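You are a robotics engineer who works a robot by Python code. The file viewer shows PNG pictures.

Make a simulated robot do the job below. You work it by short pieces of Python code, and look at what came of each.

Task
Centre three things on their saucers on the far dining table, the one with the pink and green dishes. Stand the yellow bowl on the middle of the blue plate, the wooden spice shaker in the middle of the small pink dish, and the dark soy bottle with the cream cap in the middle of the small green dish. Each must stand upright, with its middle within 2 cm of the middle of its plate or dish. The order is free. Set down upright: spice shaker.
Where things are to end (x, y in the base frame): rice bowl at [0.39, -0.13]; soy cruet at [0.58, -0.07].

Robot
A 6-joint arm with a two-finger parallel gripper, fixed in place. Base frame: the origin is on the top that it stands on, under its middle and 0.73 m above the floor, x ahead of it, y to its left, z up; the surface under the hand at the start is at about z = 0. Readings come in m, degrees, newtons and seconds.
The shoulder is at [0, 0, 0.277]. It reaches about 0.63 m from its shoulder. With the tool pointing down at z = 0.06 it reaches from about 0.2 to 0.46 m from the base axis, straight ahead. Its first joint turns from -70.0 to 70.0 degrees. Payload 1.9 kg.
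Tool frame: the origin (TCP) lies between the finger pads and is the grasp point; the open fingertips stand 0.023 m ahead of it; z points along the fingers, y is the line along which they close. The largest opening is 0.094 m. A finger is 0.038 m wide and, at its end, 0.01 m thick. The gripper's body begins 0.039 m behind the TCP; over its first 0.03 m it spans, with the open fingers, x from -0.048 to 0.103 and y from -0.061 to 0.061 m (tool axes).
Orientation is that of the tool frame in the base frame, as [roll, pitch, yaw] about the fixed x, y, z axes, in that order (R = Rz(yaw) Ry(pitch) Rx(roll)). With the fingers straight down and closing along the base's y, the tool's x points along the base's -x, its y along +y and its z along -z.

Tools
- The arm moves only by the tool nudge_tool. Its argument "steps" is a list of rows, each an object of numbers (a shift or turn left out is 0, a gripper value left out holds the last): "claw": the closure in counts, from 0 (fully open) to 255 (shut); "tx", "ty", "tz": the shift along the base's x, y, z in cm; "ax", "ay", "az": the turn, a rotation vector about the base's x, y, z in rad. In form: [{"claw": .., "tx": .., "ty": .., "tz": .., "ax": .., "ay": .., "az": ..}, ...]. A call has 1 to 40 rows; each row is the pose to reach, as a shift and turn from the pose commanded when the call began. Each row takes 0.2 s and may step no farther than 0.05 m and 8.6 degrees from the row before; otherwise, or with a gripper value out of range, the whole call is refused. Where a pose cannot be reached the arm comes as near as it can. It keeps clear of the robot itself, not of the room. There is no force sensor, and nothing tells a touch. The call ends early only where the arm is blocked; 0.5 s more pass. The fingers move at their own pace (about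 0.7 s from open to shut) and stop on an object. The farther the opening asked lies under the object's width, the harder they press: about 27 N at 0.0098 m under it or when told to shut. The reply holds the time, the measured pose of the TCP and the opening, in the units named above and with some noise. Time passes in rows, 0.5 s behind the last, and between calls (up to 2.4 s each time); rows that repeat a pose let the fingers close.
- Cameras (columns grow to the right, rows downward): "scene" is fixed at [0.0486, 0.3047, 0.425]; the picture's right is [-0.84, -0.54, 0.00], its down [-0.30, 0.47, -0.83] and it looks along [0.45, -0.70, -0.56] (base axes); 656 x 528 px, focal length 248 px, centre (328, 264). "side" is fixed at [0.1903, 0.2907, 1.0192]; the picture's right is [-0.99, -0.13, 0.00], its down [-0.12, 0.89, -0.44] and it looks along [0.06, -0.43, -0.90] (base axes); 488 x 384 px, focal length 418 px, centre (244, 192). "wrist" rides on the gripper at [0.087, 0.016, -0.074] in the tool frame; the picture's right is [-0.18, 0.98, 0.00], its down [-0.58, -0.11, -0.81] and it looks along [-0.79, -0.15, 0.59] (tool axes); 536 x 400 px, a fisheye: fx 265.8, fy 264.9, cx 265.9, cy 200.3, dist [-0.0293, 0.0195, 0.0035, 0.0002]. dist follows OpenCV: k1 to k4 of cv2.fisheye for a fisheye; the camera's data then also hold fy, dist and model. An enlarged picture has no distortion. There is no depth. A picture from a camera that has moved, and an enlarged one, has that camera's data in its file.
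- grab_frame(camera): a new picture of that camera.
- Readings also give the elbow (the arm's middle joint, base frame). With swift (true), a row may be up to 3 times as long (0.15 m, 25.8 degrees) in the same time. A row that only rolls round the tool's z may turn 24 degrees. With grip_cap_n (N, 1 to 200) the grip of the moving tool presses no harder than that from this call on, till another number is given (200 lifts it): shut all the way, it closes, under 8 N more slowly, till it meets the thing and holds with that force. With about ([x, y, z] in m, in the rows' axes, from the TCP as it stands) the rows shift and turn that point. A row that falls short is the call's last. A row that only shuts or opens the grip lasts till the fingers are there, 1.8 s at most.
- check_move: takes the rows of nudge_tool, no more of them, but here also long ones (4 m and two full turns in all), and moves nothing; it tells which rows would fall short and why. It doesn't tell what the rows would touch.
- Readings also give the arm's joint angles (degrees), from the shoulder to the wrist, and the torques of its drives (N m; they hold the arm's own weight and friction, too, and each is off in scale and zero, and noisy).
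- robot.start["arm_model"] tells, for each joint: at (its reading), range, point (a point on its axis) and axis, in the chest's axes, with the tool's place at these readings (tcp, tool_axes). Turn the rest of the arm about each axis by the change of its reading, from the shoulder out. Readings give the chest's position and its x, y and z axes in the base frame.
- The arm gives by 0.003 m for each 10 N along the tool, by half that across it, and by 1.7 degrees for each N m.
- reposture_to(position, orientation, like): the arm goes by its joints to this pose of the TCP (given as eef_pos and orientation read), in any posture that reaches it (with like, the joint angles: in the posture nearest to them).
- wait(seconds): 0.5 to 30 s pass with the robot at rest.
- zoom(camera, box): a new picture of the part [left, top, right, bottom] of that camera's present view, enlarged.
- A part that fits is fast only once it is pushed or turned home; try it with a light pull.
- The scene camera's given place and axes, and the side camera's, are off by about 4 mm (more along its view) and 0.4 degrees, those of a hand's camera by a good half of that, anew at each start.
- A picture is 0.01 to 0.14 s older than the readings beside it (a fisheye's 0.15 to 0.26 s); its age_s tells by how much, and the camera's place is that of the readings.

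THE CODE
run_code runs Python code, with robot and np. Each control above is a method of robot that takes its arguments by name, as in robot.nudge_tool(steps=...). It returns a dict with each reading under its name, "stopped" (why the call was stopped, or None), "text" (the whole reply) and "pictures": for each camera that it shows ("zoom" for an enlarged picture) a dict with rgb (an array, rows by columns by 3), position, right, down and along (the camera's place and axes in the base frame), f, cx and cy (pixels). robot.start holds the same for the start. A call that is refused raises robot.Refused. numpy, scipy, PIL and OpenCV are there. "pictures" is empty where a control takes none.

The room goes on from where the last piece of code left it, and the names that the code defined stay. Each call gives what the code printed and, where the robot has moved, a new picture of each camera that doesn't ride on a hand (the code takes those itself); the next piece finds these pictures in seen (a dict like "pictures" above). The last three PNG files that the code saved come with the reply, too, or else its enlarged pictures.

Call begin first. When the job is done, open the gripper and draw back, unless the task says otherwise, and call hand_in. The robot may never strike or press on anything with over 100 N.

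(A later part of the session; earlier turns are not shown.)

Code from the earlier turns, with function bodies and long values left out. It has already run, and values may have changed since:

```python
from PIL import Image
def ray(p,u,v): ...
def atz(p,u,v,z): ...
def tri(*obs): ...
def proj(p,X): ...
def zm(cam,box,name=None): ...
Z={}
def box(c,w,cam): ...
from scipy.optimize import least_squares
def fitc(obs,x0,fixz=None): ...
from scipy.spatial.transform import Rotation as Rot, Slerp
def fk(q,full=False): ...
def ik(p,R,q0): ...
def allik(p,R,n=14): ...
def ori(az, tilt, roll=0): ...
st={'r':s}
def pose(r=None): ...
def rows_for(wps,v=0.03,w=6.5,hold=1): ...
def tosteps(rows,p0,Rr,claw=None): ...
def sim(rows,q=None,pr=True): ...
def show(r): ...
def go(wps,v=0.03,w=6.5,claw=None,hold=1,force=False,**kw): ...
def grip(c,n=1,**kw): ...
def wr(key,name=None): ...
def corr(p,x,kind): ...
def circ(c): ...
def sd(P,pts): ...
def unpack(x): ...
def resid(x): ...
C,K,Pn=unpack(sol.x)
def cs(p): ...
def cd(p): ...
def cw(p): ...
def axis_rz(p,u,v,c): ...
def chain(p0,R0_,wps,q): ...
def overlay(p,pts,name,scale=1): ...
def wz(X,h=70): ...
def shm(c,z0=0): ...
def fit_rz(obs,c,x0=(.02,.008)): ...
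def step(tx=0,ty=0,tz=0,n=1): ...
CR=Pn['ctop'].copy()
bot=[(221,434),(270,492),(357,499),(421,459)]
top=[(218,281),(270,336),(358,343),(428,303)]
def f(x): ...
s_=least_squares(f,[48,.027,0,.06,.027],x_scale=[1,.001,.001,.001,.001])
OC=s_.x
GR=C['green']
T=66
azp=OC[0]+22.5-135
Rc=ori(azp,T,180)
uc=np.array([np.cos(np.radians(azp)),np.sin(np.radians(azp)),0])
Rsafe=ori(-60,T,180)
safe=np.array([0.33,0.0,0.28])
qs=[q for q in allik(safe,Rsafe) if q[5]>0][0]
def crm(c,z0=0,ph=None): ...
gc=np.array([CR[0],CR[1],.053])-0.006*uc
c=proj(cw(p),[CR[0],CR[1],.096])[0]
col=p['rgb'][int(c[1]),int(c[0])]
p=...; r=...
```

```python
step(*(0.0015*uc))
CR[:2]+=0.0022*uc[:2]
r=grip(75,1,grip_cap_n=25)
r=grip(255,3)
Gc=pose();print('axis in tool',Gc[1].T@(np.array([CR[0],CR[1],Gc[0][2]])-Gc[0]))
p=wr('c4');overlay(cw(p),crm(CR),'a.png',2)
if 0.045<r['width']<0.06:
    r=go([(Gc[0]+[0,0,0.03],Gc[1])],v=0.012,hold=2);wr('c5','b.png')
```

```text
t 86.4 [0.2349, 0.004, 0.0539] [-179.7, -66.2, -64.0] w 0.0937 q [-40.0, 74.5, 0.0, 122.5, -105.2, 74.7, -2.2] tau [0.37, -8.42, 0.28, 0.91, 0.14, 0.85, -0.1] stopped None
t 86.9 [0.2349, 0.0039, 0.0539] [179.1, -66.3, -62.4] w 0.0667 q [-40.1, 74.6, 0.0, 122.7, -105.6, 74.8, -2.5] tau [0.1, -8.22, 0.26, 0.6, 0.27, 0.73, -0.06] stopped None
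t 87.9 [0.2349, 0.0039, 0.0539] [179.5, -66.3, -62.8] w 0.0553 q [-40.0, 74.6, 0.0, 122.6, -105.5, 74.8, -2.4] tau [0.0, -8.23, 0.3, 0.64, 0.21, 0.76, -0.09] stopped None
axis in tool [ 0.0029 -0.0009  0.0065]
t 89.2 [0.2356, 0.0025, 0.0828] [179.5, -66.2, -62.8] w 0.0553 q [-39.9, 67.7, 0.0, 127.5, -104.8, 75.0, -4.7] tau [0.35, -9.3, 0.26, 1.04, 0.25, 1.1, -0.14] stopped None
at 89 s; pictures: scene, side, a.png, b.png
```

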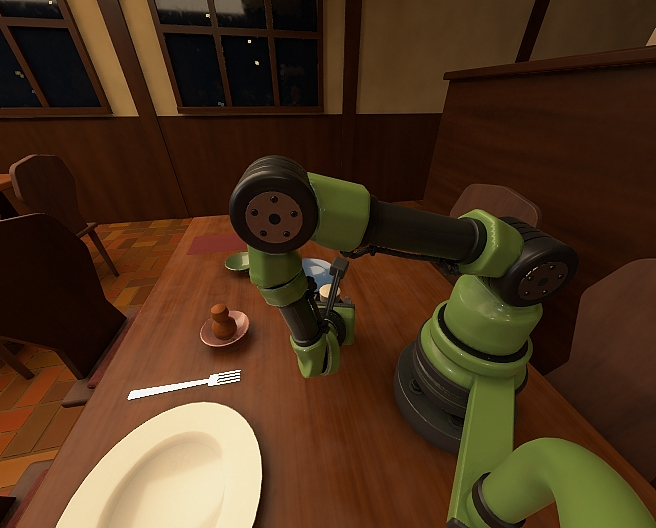

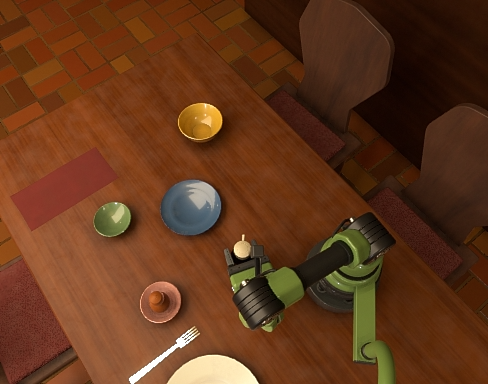

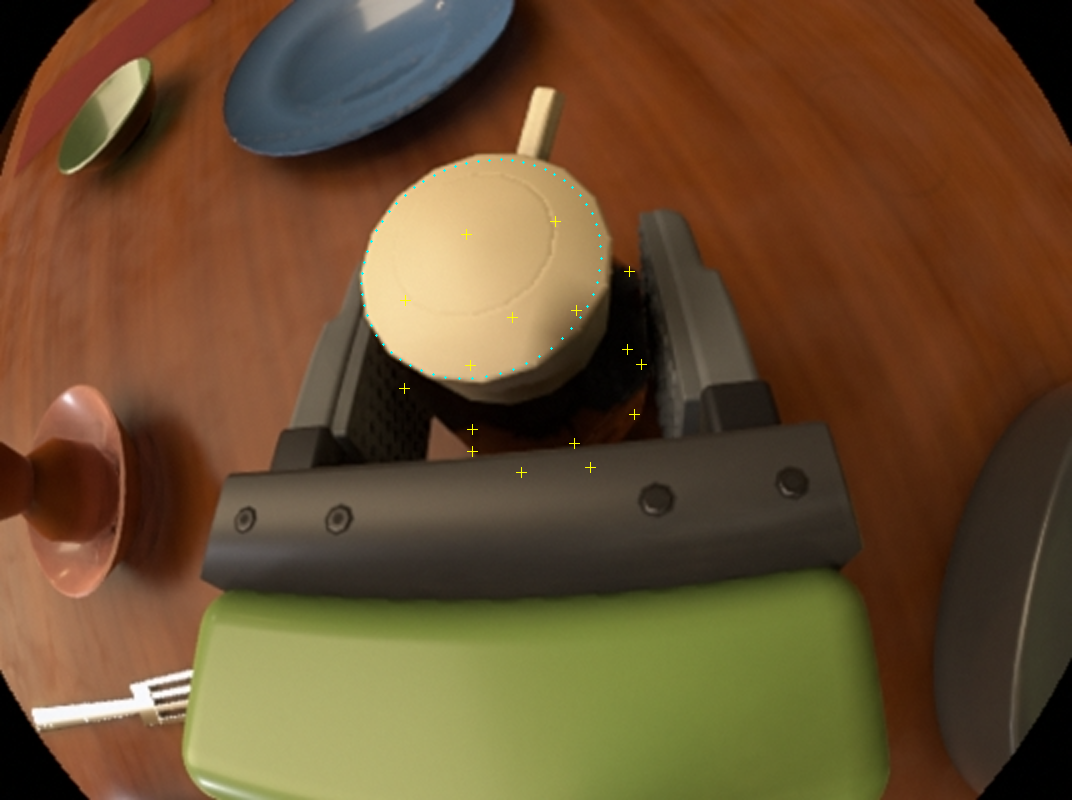

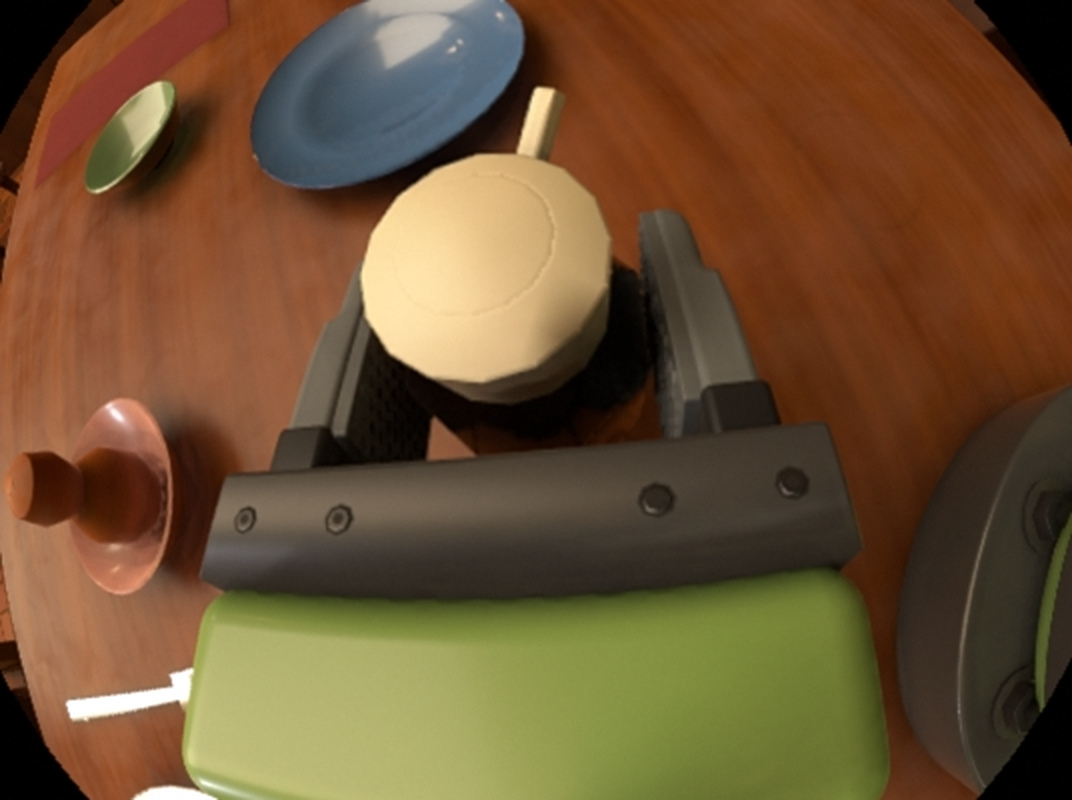

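```python
def yaw(d):return Rot.from_euler('z',d,degrees=True).as_matrix()
azc=np.degrees(np.arctan2(Gc[1][1,2],Gc[1][0,2]));print(azc)
offc=np.array([0.0029,0,0.0068])
def cr_pose(xy,z,az):
    R_=yaw(az-azc)@Gc[1];o=R_@offc
    return np.array([xy[0]-o[0],xy[1]-o[1],z]),R_
wps=[(Gc[0]+[0.005,0,.08],Gc[1]),cr_pose((.39,-.045),.14,-45),cr_pose(GR[:2],.115,-17)]
Q,e=sim(rows_for(wps+[cr_pose(GR[:2],.062,-16.5)],v=.022,w=4));print(Q[-12:].round(0))
r=go(wps,v=.022,w=4,hold=3)
p=wr('c6');overlay(cw(p),[(circ(GR),(255,0,255))],'a.png',2)
Z['g_s2']=p=zm('scene',box((240,250),90,'scene'));overlay(cs(p),[(circ(GR),(255,0,255))],'b.png')
```

```text
-63.34604999477662
sim n 30 maxerr 0.0000 maxstep [4. 4. 0. 8. 5. 6. 3.] end [   3.   94.    0.   33. -142.   21.  -42.]
[[  -4.   64.    0.   91. -148.   55.  -34.]
 [  -3.   67.    0.   84. -149.   50.  -35.]
 [  -1.   69.    0.   77. -150.   44.  -35.]
 [   0.   72.    0.   70. -150.   39.  -36.]
 [   1.   75.    0.   62. -149.   33.  -36.]
 [   2.   79.    0.   55. -147.   27.  -38.]
 [   3.   81.    0.   48. -144.   23.  -41.]
 [   3.   84.    0.   46. -144.   23.  -40.]
 [   3.   87.    0.   42. -145.   23.  -40.]
 [   3.   91.    0.   38. -144.   22.  -41.]
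 [   3.   94.    0.   33. -142.   21.  -42.]
 [   3.   94.    0.   33. -142.   21.  -42.]]
t 94.9 [0.5755, -0.0634, 0.1133] [179.6, -66.2, -16.8] w 0.0553 q [2.4, 81.4, 0.0, 48.0, -142.9, 23.2, -41.2] tau [0.01, -15.51, 0.35, -5.84, -0.16, 0.8, -0.07] stopped None
at 95 s; pictures: scene, side, a.png, b.png
```

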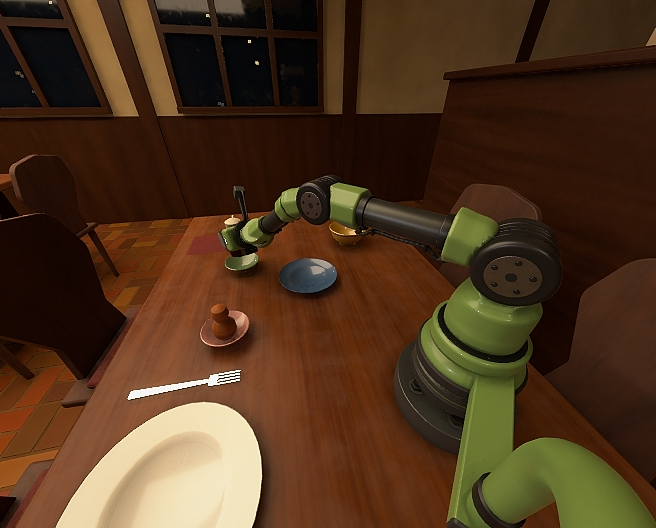

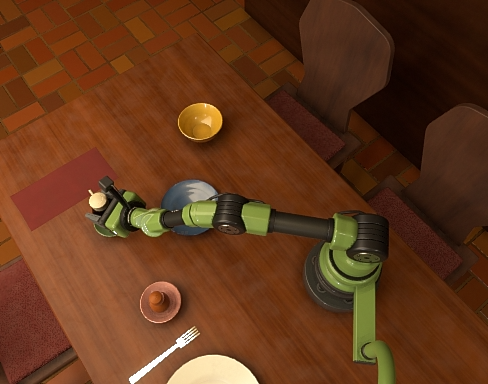

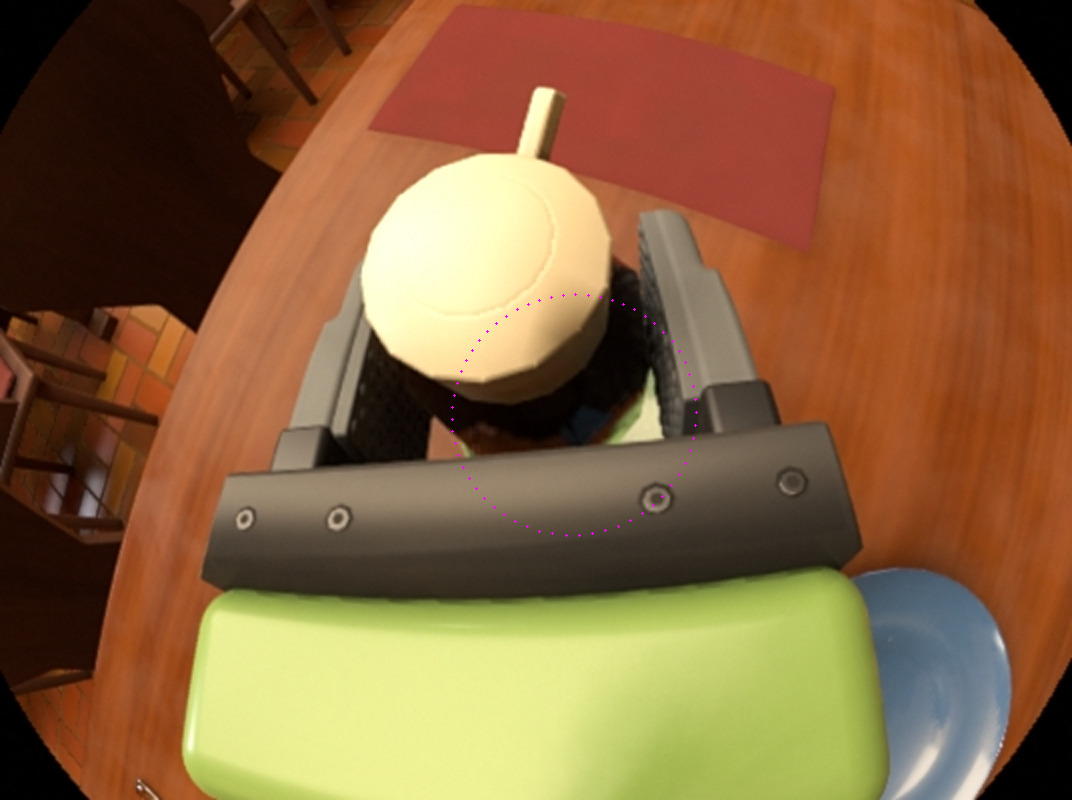

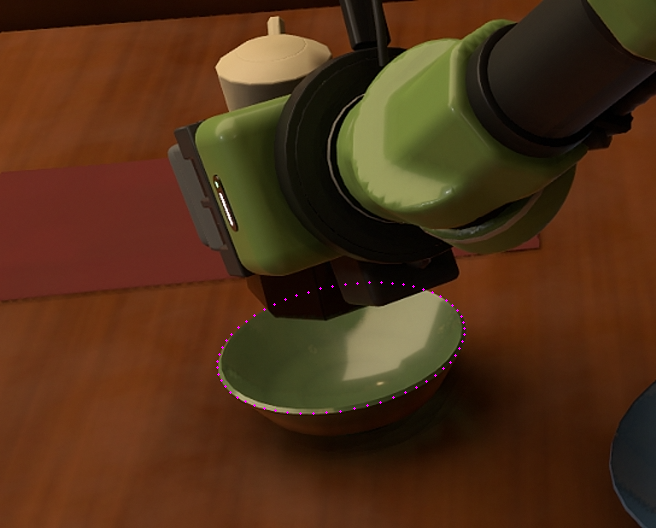

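```python
r=go([cr_pose(GR[:2],.074,-16.5)],v=.012,hold=3)
P,R_=pose();cc=P+R_@offc;dz=P[2]-Gc[0][2];print(cc,dz,GR)
ov=[(circ(GR),(255,0,255)),(circ([cc[0],cc[1],.0198,.092+dz]),(0,255,255)),(np.array([cc[0],cc[1],.0973+dz]),(255,0,0))]
Z['g_s3']=p=zm('scene',box((240,252),90,'scene'));overlay(cs(p),ov,'a.png')
Z['g_d3']=p=zm('side',box((108,212),82,'side'));overlay(cd(p),ov,'b.png',2)
p=wr('c7');overlay(cw(p),ov,'c.png',2)
```

```text
t 96.6 [0.5764, -0.0641, 0.0757] [179.8, -66.2, -15.8] w 0.0553 q [3.0, 90.3, 0.0, 38.4, -144.7, 21.6, -39.5] tau [0.03, -15.23, 0.25, -6.03, -0.1, 0.78, -0.15] stopped None
[ 0.5835 -0.0661  0.0756] 0.0218 [ 0.5834 -0.0667  0.0477  0.0256]
at 97 s; pictures: scene, side, a.png, b.png, c.png
```

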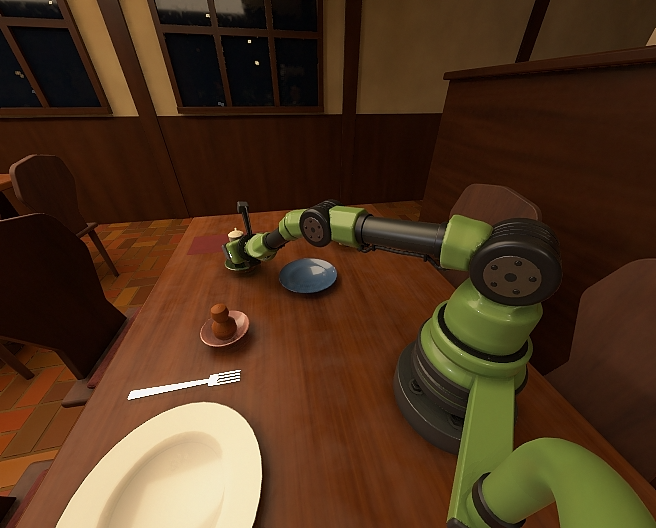

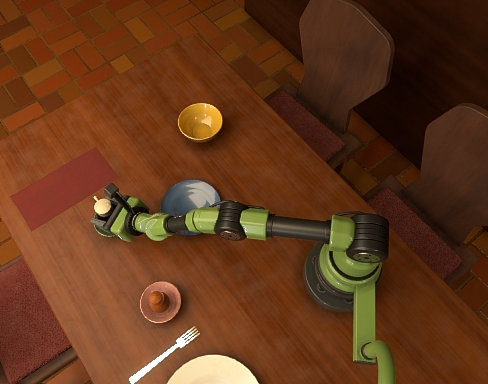

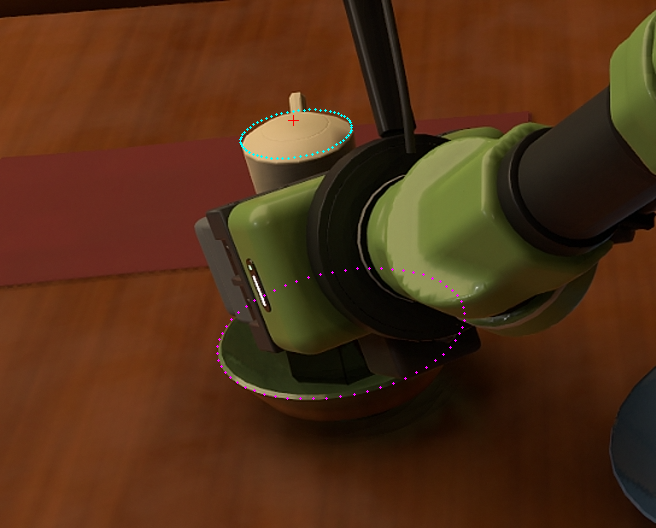

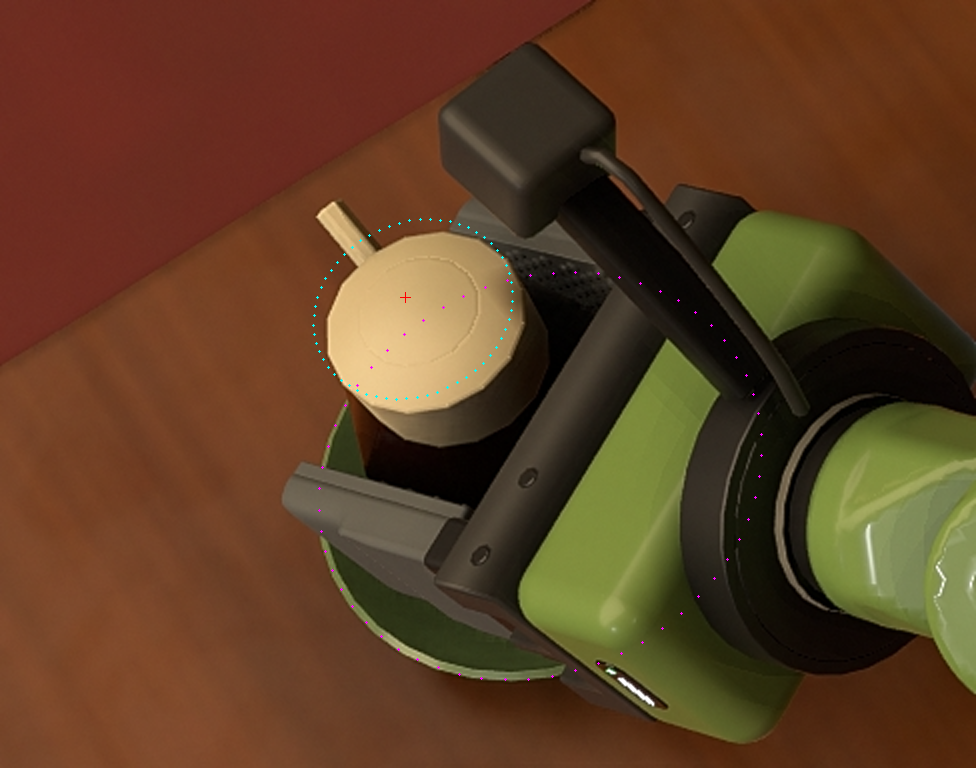

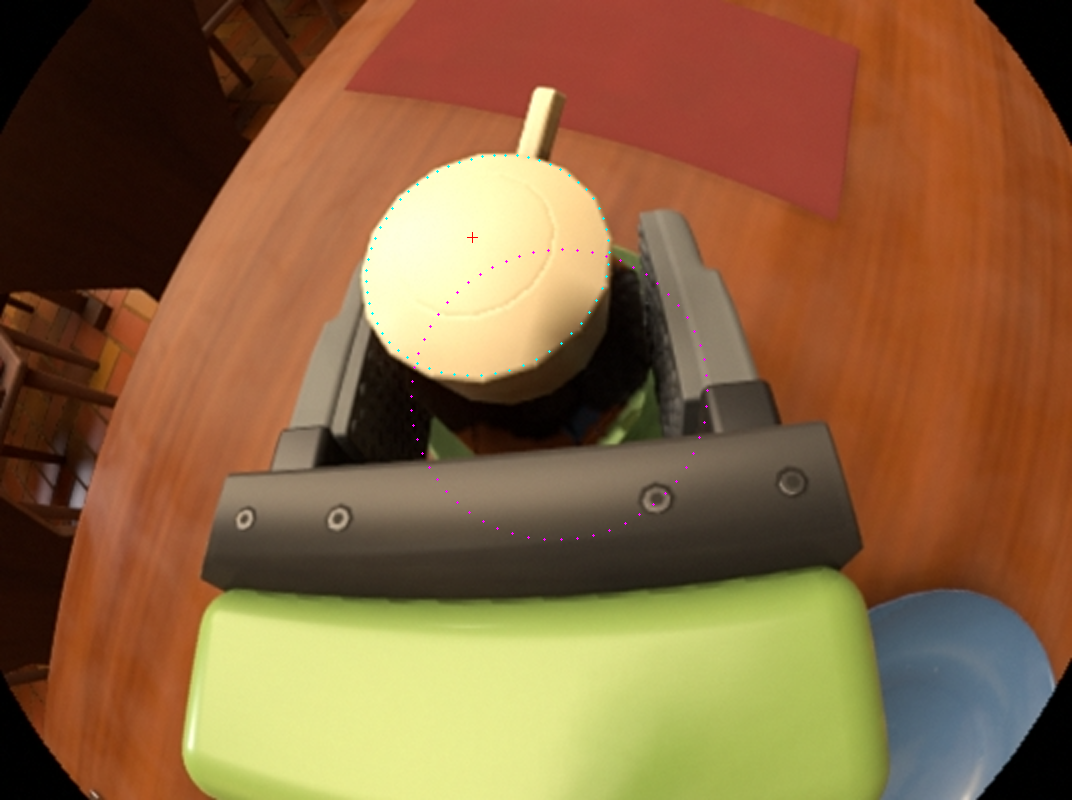

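```python
print(tri((cs(Z['g_s3']),296,123),(cd(Z['g_d3']),209.5,155.5)))
r=step(0.003,-0.002,-0.003,2)
r=step(0,0,-0.002,2)
base=r['joint torques'][1]
for i in range(7):
    r=step(tz=-0.0015,n=2)
    if r['joint torques'][1]>base+1.0 : break
P,R_=pose();cc=P+R_@offc;dz=P[2]-Gc[0][2];print(cc,dz,GR)
ov=[(circ(GR),(255,0,255)),(circ([GR[0],GR[1],.0198,.092+dz]),(0,255,255))]
p=zm('scene',box((240,252),90,'scene'));overlay(cs(p),ov,'a.png')
p=zm('side',box((108,212),82,'side'));overlay(cd(p),ov,'b.png',2)
p=wr('c8');overlay(cw(p),ov,'c.png',2)
```

```text
(array([ 0.5793, -0.0635,  0.1204]), [0.0004, 0.0004])
t 97.3 [0.5791, -0.0663, 0.0727] [179.5, -66.2, -15.6] w 0.0553 q [3.3, 92.7, 0.0, 33.6, -139.7, 19.4, -43.7] tau [0.18, -15.21, 0.27, -6.07, -0.09, 0.67, -0.14] stopped None
t 97.9 [0.5796, -0.0684, 0.0724] [179.6, -66.2, -15.6] w 0.0553 q [3.3, 93.1, 0.0, 33.1, -139.5, 19.3, -43.9] tau [0.02, -15.4, 0.22, -6.08, -0.08, 0.67, -0.15] stopped None
t 98.4 [0.5791, -0.0672, 0.07] [179.6, -66.2, -15.6] w 0.0553 q [3.3, 93.5, 0.0, 32.6, -139.2, 19.3, -44.1] tau [0.02, -15.42, 0.25, -6.06, -0.08, 0.67, -0.15] stopped None
t 98.9 [0.58, -0.0662, 0.0688] [179.7, -66.2, -15.8] w 0.0553 q [3.2, 94.4, 0.0, 31.0, -137.0, 18.7, -46.1] tau [-0.18, -15.36, 0.29, -6.06, -0.09, 0.62, -0.14] stopped None
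t 99.4 [0.5814, -0.0672, 0.0664] [179.7, -66.1, -15.8] w 0.0553 q [3.2, 94.8, 0.0, 30.4, -136.4, 18.5, -46.6] tau [0.02, -15.28, 0.29, -6.18, -0.08, 0.64, -0.15] stopped None
t 100.0 [0.5798, -0.0669, 0.0654] [179.7, -66.1, -15.8] w 0.0553 q [3.2, 95.2, 0.0, 29.8, -136.1, 18.5, -46.9] tau [0.07, -14.89, 0.31, -5.8, -0.08, 0.54, -0.16] stopped None
t 100.5 [0.58, -0.0671, 0.0649] [179.7, -66.2, -15.8] w 0.0553 q [3.2, 95.5, 0.0, 29.3, -135.7, 18.3, -47.3] tau [-0.17, -13.4, 0.31, -5.08, -0.05, 0.33, -0.16] stopped None
[ 0.5871 -0.0691  0.0648] 0.010999999999999996 [ 0.5834 -0.0667  0.0477  0.0256]
at 100 s; pictures: scene, side, a.png, b.png, c.png
```

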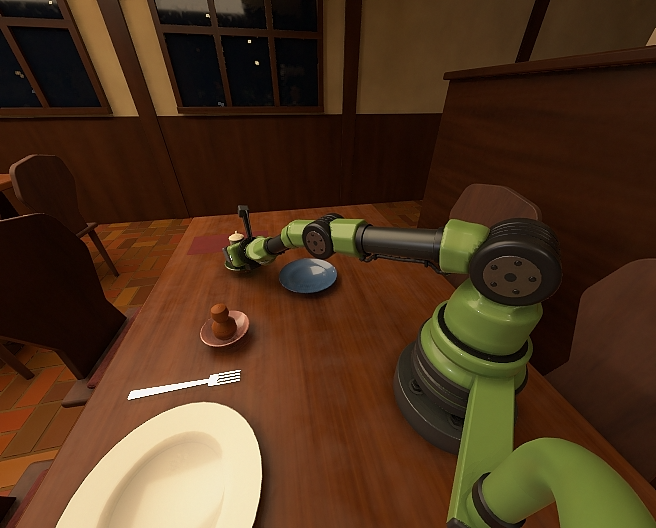

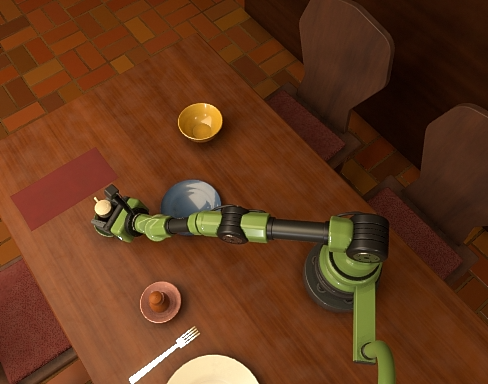

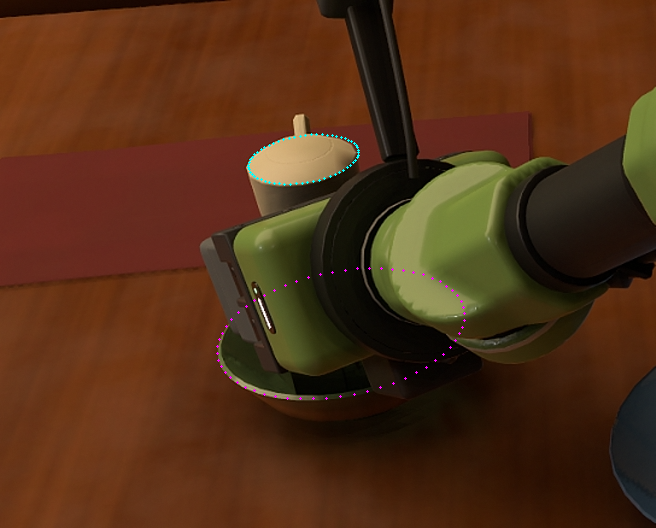

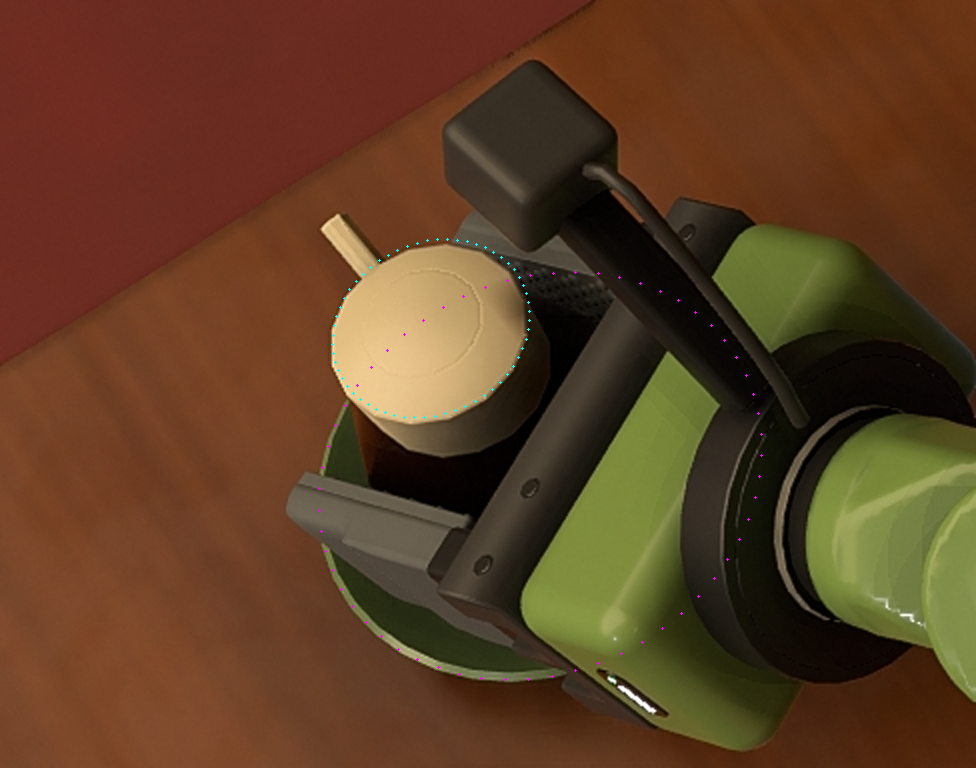

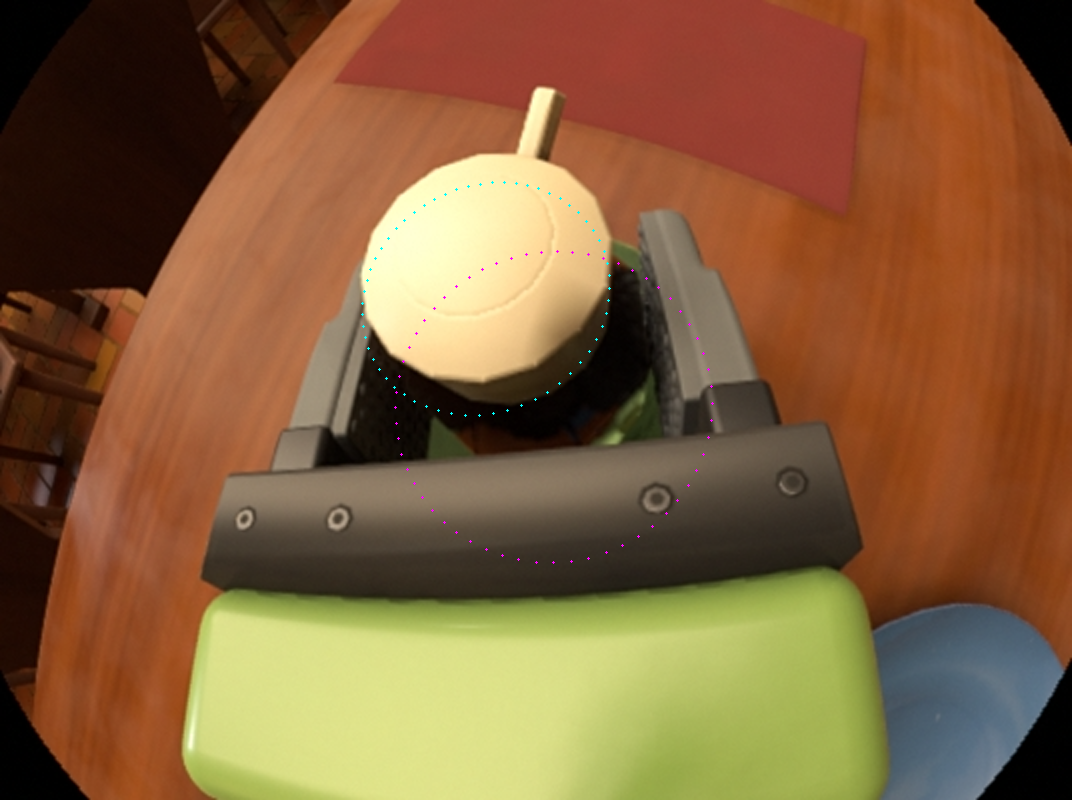

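```python
r=robot.nudge_tool(steps=[{'claw':c} for c in (100,85,55,20,0)]);st['r']=r;show(r)
P,R_=pose()
wps=[(P-0.02*R_[:,2]+[0,0,.005],R_),(P-0.06*R_[:,2]+[0,0,.012],yaw(-6)@R_),([.46,-.05,.19],ori(-30,50,180))]
Q,e=sim(rows_for(wps,v=.015));print(Q[::2].round(0))
r=go(wps,v=.015)
p=wr('c9');overlay(cw(p),ov,'c.png',2)
Z['g_s4']=p=zm('scene',box((240,252),90,'scene'));overlay(cs(p),ov,'a.png')
Z['g_d4']=p=zm('side',box((108,212),82,'side'));overlay(cd(p),ov,'b.png',2)
```

```text
t 101.8 [0.5801, -0.0668, 0.0648] [179.6, -66.3, -15.6] w 0.0937 q [3.2, 95.8, 0.0, 28.8, -135.3, 18.2, -47.6] tau [0.04, -14.09, 0.29, -5.09, -0.08, 0.52, -0.12] stopped None
sim n 17 maxerr 0.0000 maxstep [ 1.  6.  0. 14. 16.  6. 13.] end [  -2.   46.    0.   95. -110.   29.  -61.]
[[   3.   96.    0.   29. -135.   18.  -48.]
 [   3.   85.    0.   51. -158.   29.  -30.]
 [   1.   79.    0.   63. -157.   37.  -31.]
 [  -1.   74.    0.   73. -155.   43.  -32.]
 [  -1.   69.    0.   78. -151.   41.  -33.]
 [  -2.   63.    0.   84. -144.   38.  -36.]
 [  -2.   56.    0.   90. -134.   34.  -43.]
 [  -2.   50.    0.   93. -121.   30.  -52.]
 [  -2.   46.    0.   95. -110.   29.  -61.]]
t 105.5 [0.4596, -0.0502, 0.1893] [179.8, -50.1, -30.1] w 0.0937 q [-2.4, 46.1, 0.0, 94.5, -110.0, 29.1, -61.3] tau [-0.07, -11.92, 0.33, -3.92, -0.12, 0.27, -0.13] stopped None
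at 106 s; pictures: scene, side, c.png, a.png, b.png
```

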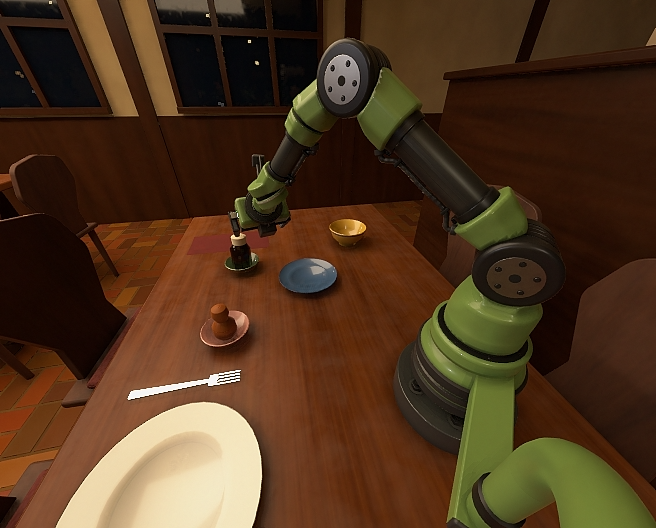

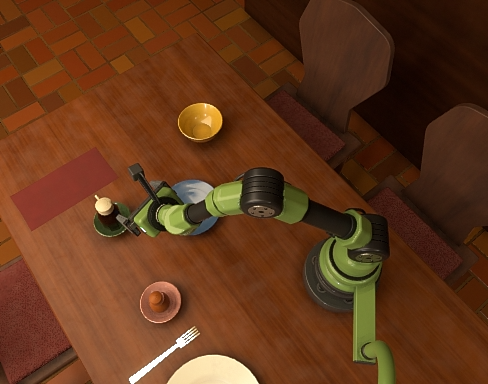

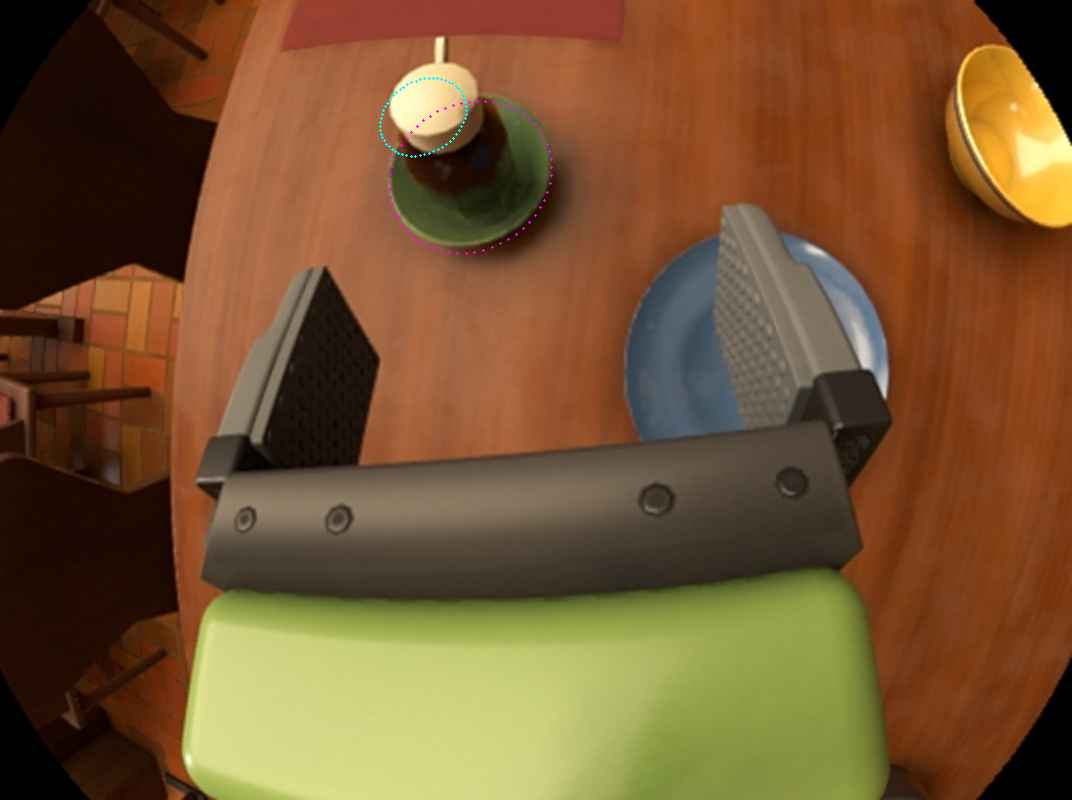

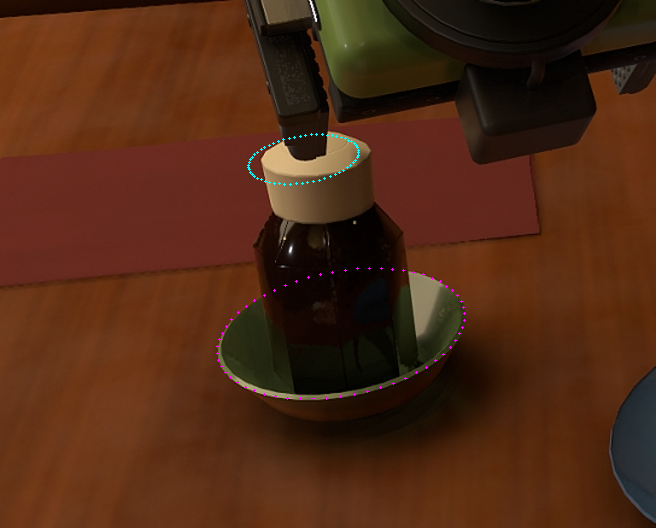

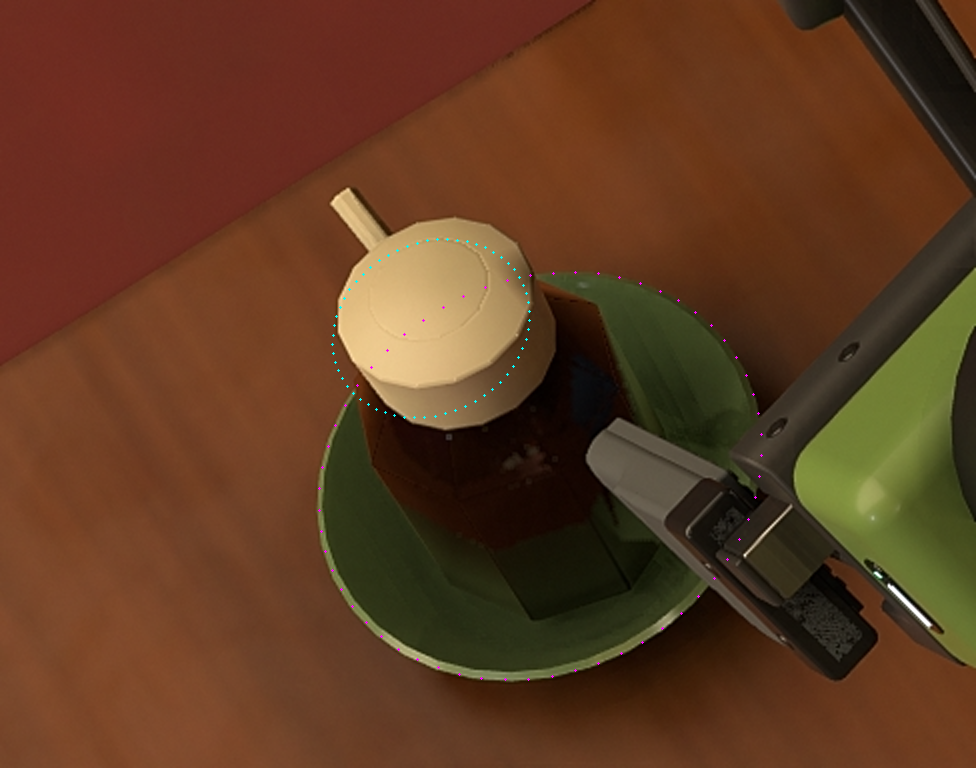

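```python
r=go([([.42,-.14,.21],ori(-35,40,180))],v=.025)
def bright(p,g=0.55):return (255*(p['rgb']/255.)**g).astype(np.uint8)
Z['g_s5']=p=zm('scene',box((240,252),66,'scene'));Image.fromarray(bright(p)).resize((1312,1056),Image.LANCZOS).save('a.png')
Z['g_d5']=p=zm('side',box((109,214),70,'side'));Image.fromarray(bright(p)).resize((976,768),Image.LANCZOS).save('b.png')
```

```text
t 107.2 [0.4214, -0.1395, 0.21] [-179.8, -40.1, -35.2] w 0.0937 q [13.3, 38.7, 0.0, 96.1, -67.6, 17.8, -105.2] tau [0.23, -11.24, 0.29, -4.24, -0.06, -0.07, -0.15] stopped None
at 107 s; pictures: scene, side, a.png, b.png
```

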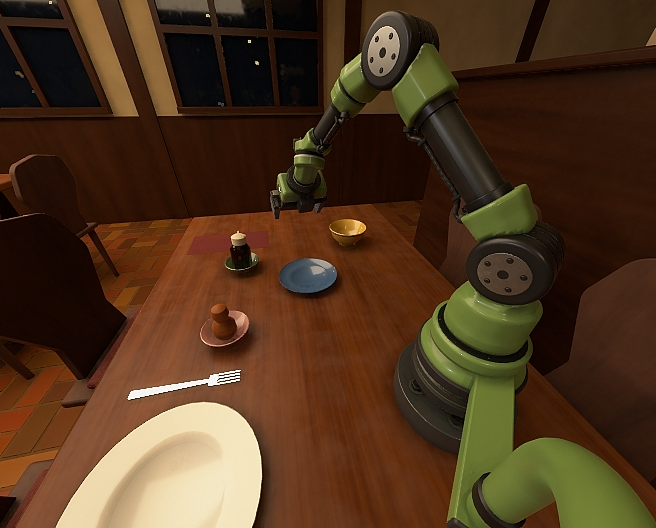

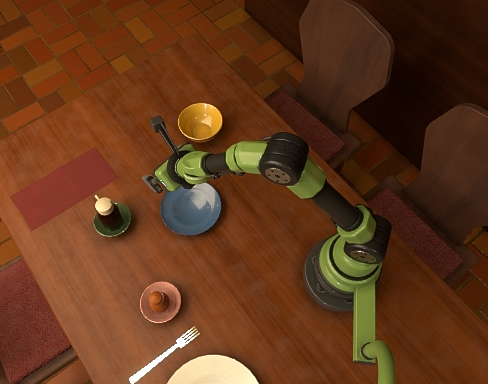

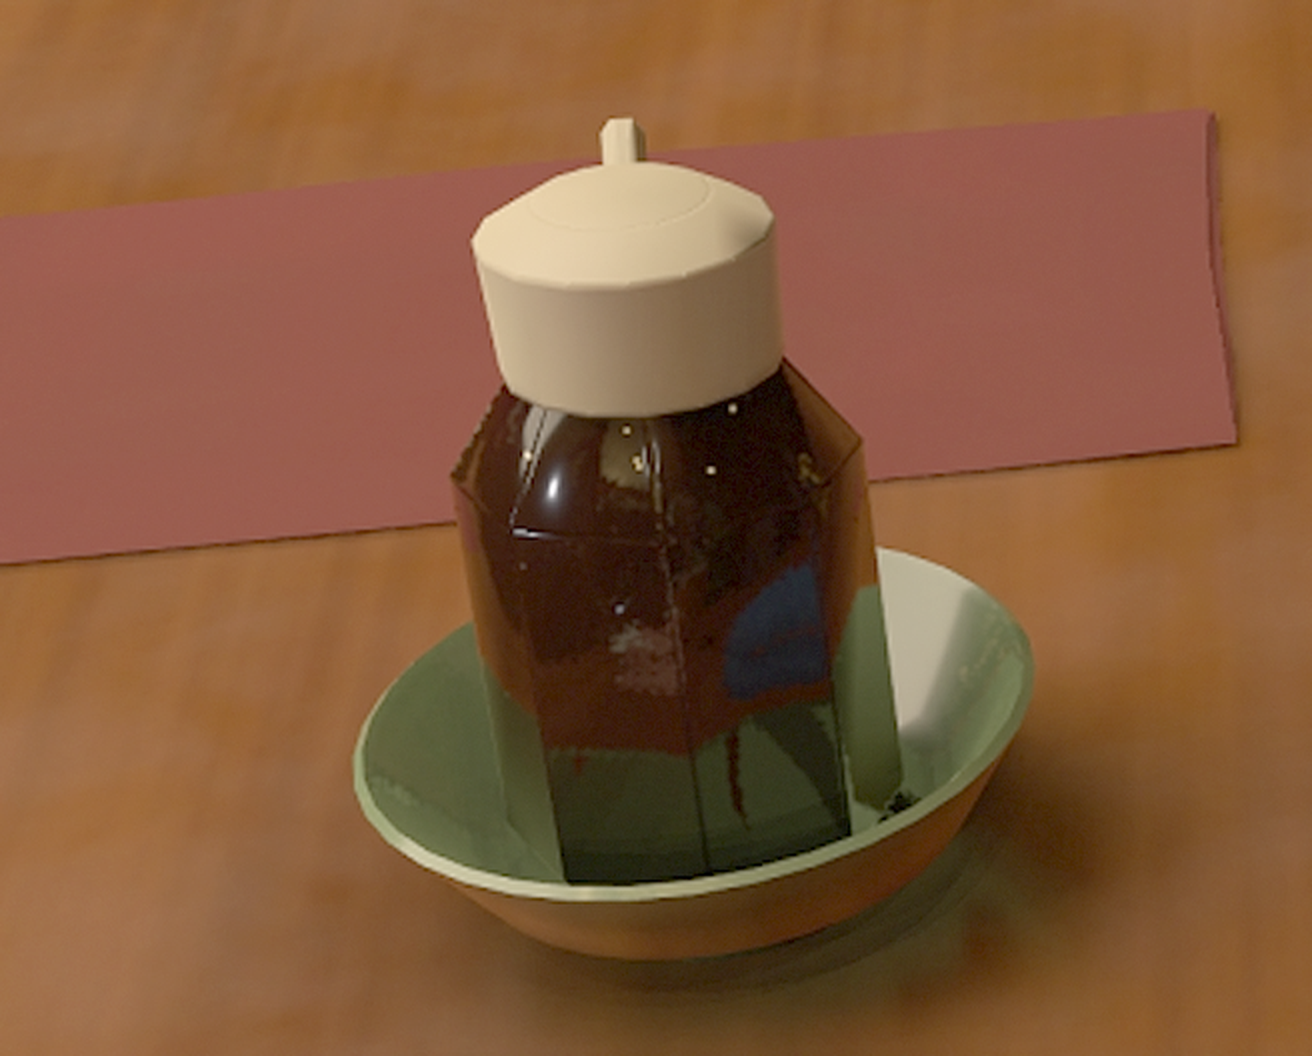

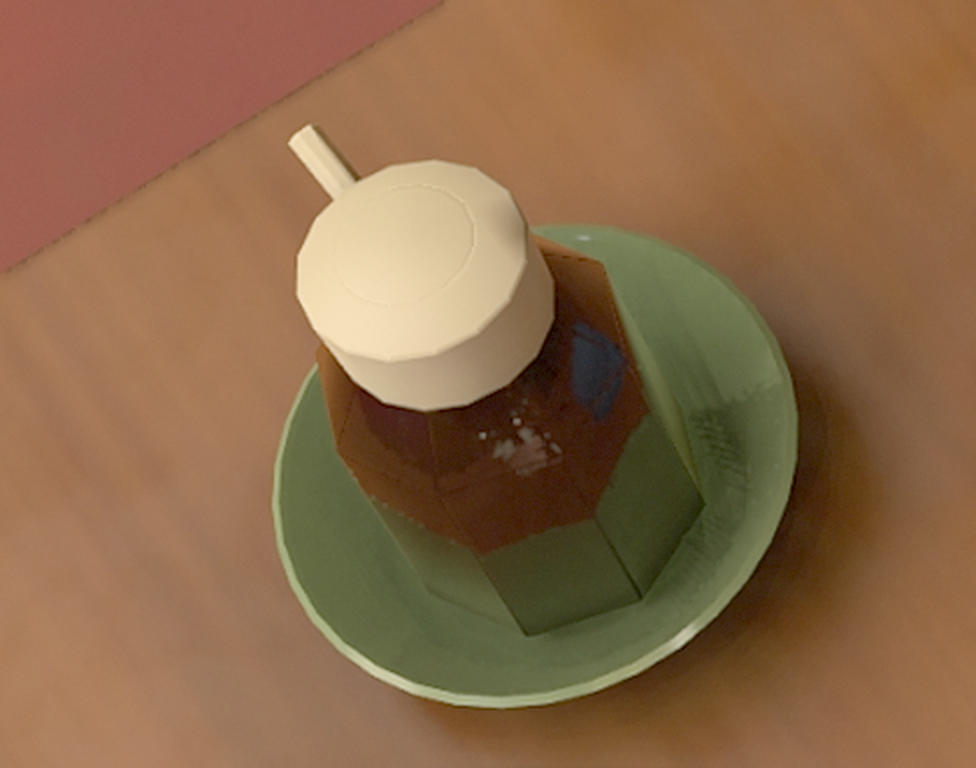

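```python
ps,pd=cs(Z['g_s5']),cd(Z['g_d5'])
# vertex k at phase+45k ; k=0 ~ az 50
O=[(ps,0,1,(451,477)),(ps,1,1,(513,531)),(ps,2,1,(667,538)),(ps,3,1,(812,490)),(ps,4,1,(861,439)),(ps,0,0,(508,823)),
(pd,0,1,(337,450)),(pd,1,1,(439,490)),(pd,2,1,(562,462)),(pd,3,1,(639,371)),(pd,4,1,(603,263)),(pd,1,0,(527,634)),(pd,2,0,(641,597)),(pd,3,0,(704,501)),(pd,0,0,(427,590)),
(ps,None,None,(619,195)),(pd,None,None,(405,245))]
def f(x):
    R_=Rot.from_rotvec([x[3],x[4],0]).as_matrix();r=[]
    for p,k,t,uv in O:
        if k is None: L=np.array([0,0,x[8]])
        else:
            a=np.radians(x[5]+45*k);L=np.array([x[6]*np.cos(a),x[6]*np.sin(a),x[7]*t])
        r+=list(proj(p,x[:3]+R_@L)[0]-np.array(uv)/2)
    return r
s_=least_squares(f,[.583,-.067,.01,0,0,50,.028,.057,.096],x_scale=[.001]*3+[.01,.01,1,.001,.001,.001],loss='soft_l1')
x=s_.x;print(x,np.std(s_.fun),'tilt deg',np.degrees(x[3:5]),'base off',x[:2]-GR[:2])
print('top',tri((ps,619/2,195/2),(pd,405/2,245/2)))
```

```text
[ 0.5839 -0.0653  0.01    0.0863  0.0036 50.7619  0.0278  0.0566  0.0968] 2.2292664999024714 tilt deg [4.9453 0.2034] base off [0.0006 0.0013]
top (array([ 0.5846, -0.0736,  0.1064]), [0.0, 0.0])
at 107 s; pictures: none, as the robot has not moved
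```

```python
Rrel=Rot.from_euler('xyz',[179.7,-66.2,-15.8],degrees=True).as_matrix();Prel=np.array([.580,-.067,.0649])
Rx=Rot.from_rotvec([0.086,0.003,0]).as_matrix()
R2=Rx@Rrel;P2=Prel+[0,-.0047,-.0005]
wps=[([.46,-.05,.19],ori(-30,50,180)),(P2-0.065*R2[:,2]+[0,0,.012],yaw(-6)@R2)]
w2=[(P2-0.025*R2[:,2]+[0,0,.003],yaw(-2)@R2),(P2,R2)]
Q,e=sim(rows_for(wps+w2,v=.02));print(Q[-10:].round(0))
r=go(wps,v=.025)
r=go(w2,v=.012,hold=2)
if np.linalg.norm(pose()[0]-P2)>0.0015: r=go([(P2,R2)])
p=wr('c10','a.png')
p=zm('side',box((108,212),82,'side'));overlay(cd(p),ov[:1],'b.png',2)
```

```text
sim n 20 maxerr 0.0000 maxstep [ 3.  7.  0. 14. 14.  8. 11.] end [   5.   95.    0.   30. -141.   14.  -37.]
[[  -0.   60.    0.   87. -146.   35.  -32.]
 [   0.   65.    0.   83. -152.   38.  -27.]
 [   1.   69.    0.   79. -157.   40.  -25.]
 [   1.   72.    0.   76. -160.   41.  -23.]
 [   2.   75.    0.   70. -160.   38.  -23.]
 [   3.   80.    0.   61. -160.   33.  -23.]
 [   3.   84.    0.   54. -159.   28.  -23.]
 [   4.   88.    0.   44. -155.   22.  -26.]
 [   5.   95.    0.   30. -141.   14.  -37.]
 [   5.   95.    0.   30. -141.   14.  -37.]]
t 110.1 [0.5227, -0.0567, 0.1016] [-170.1, -64.2, -31.2] w 0.0937 q [0.8, 72.1, 0.0, 75.9, -159.4, 41.1, -23.6] tau [0.15, -12.52, 0.31, -4.2, -0.16, 0.74, -0.05] stopped None
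t 112.2 [0.5786, -0.0746, 0.0671] [-169.3, -64.4, -25.9] w 0.0937 q [4.9, 93.8, 0.0, 31.8, -144.4, 15.2, -33.5] tau [0.11, -13.71, 0.29, -5.22, -0.02, 0.49, -0.15] stopped None
t 113.0 [0.5803, -0.0702, 0.0639] [-169.3, -64.3, -25.4] w 0.0937 q [4.6, 95.0, 0.0, 29.8, -142.4, 14.4, -35.2] tau [0.18, -13.73, 0.29, -5.31, -0.12, 0.49, -0.04] stopped None
at 113 s; pictures: scene, side, a.png, b.png
```

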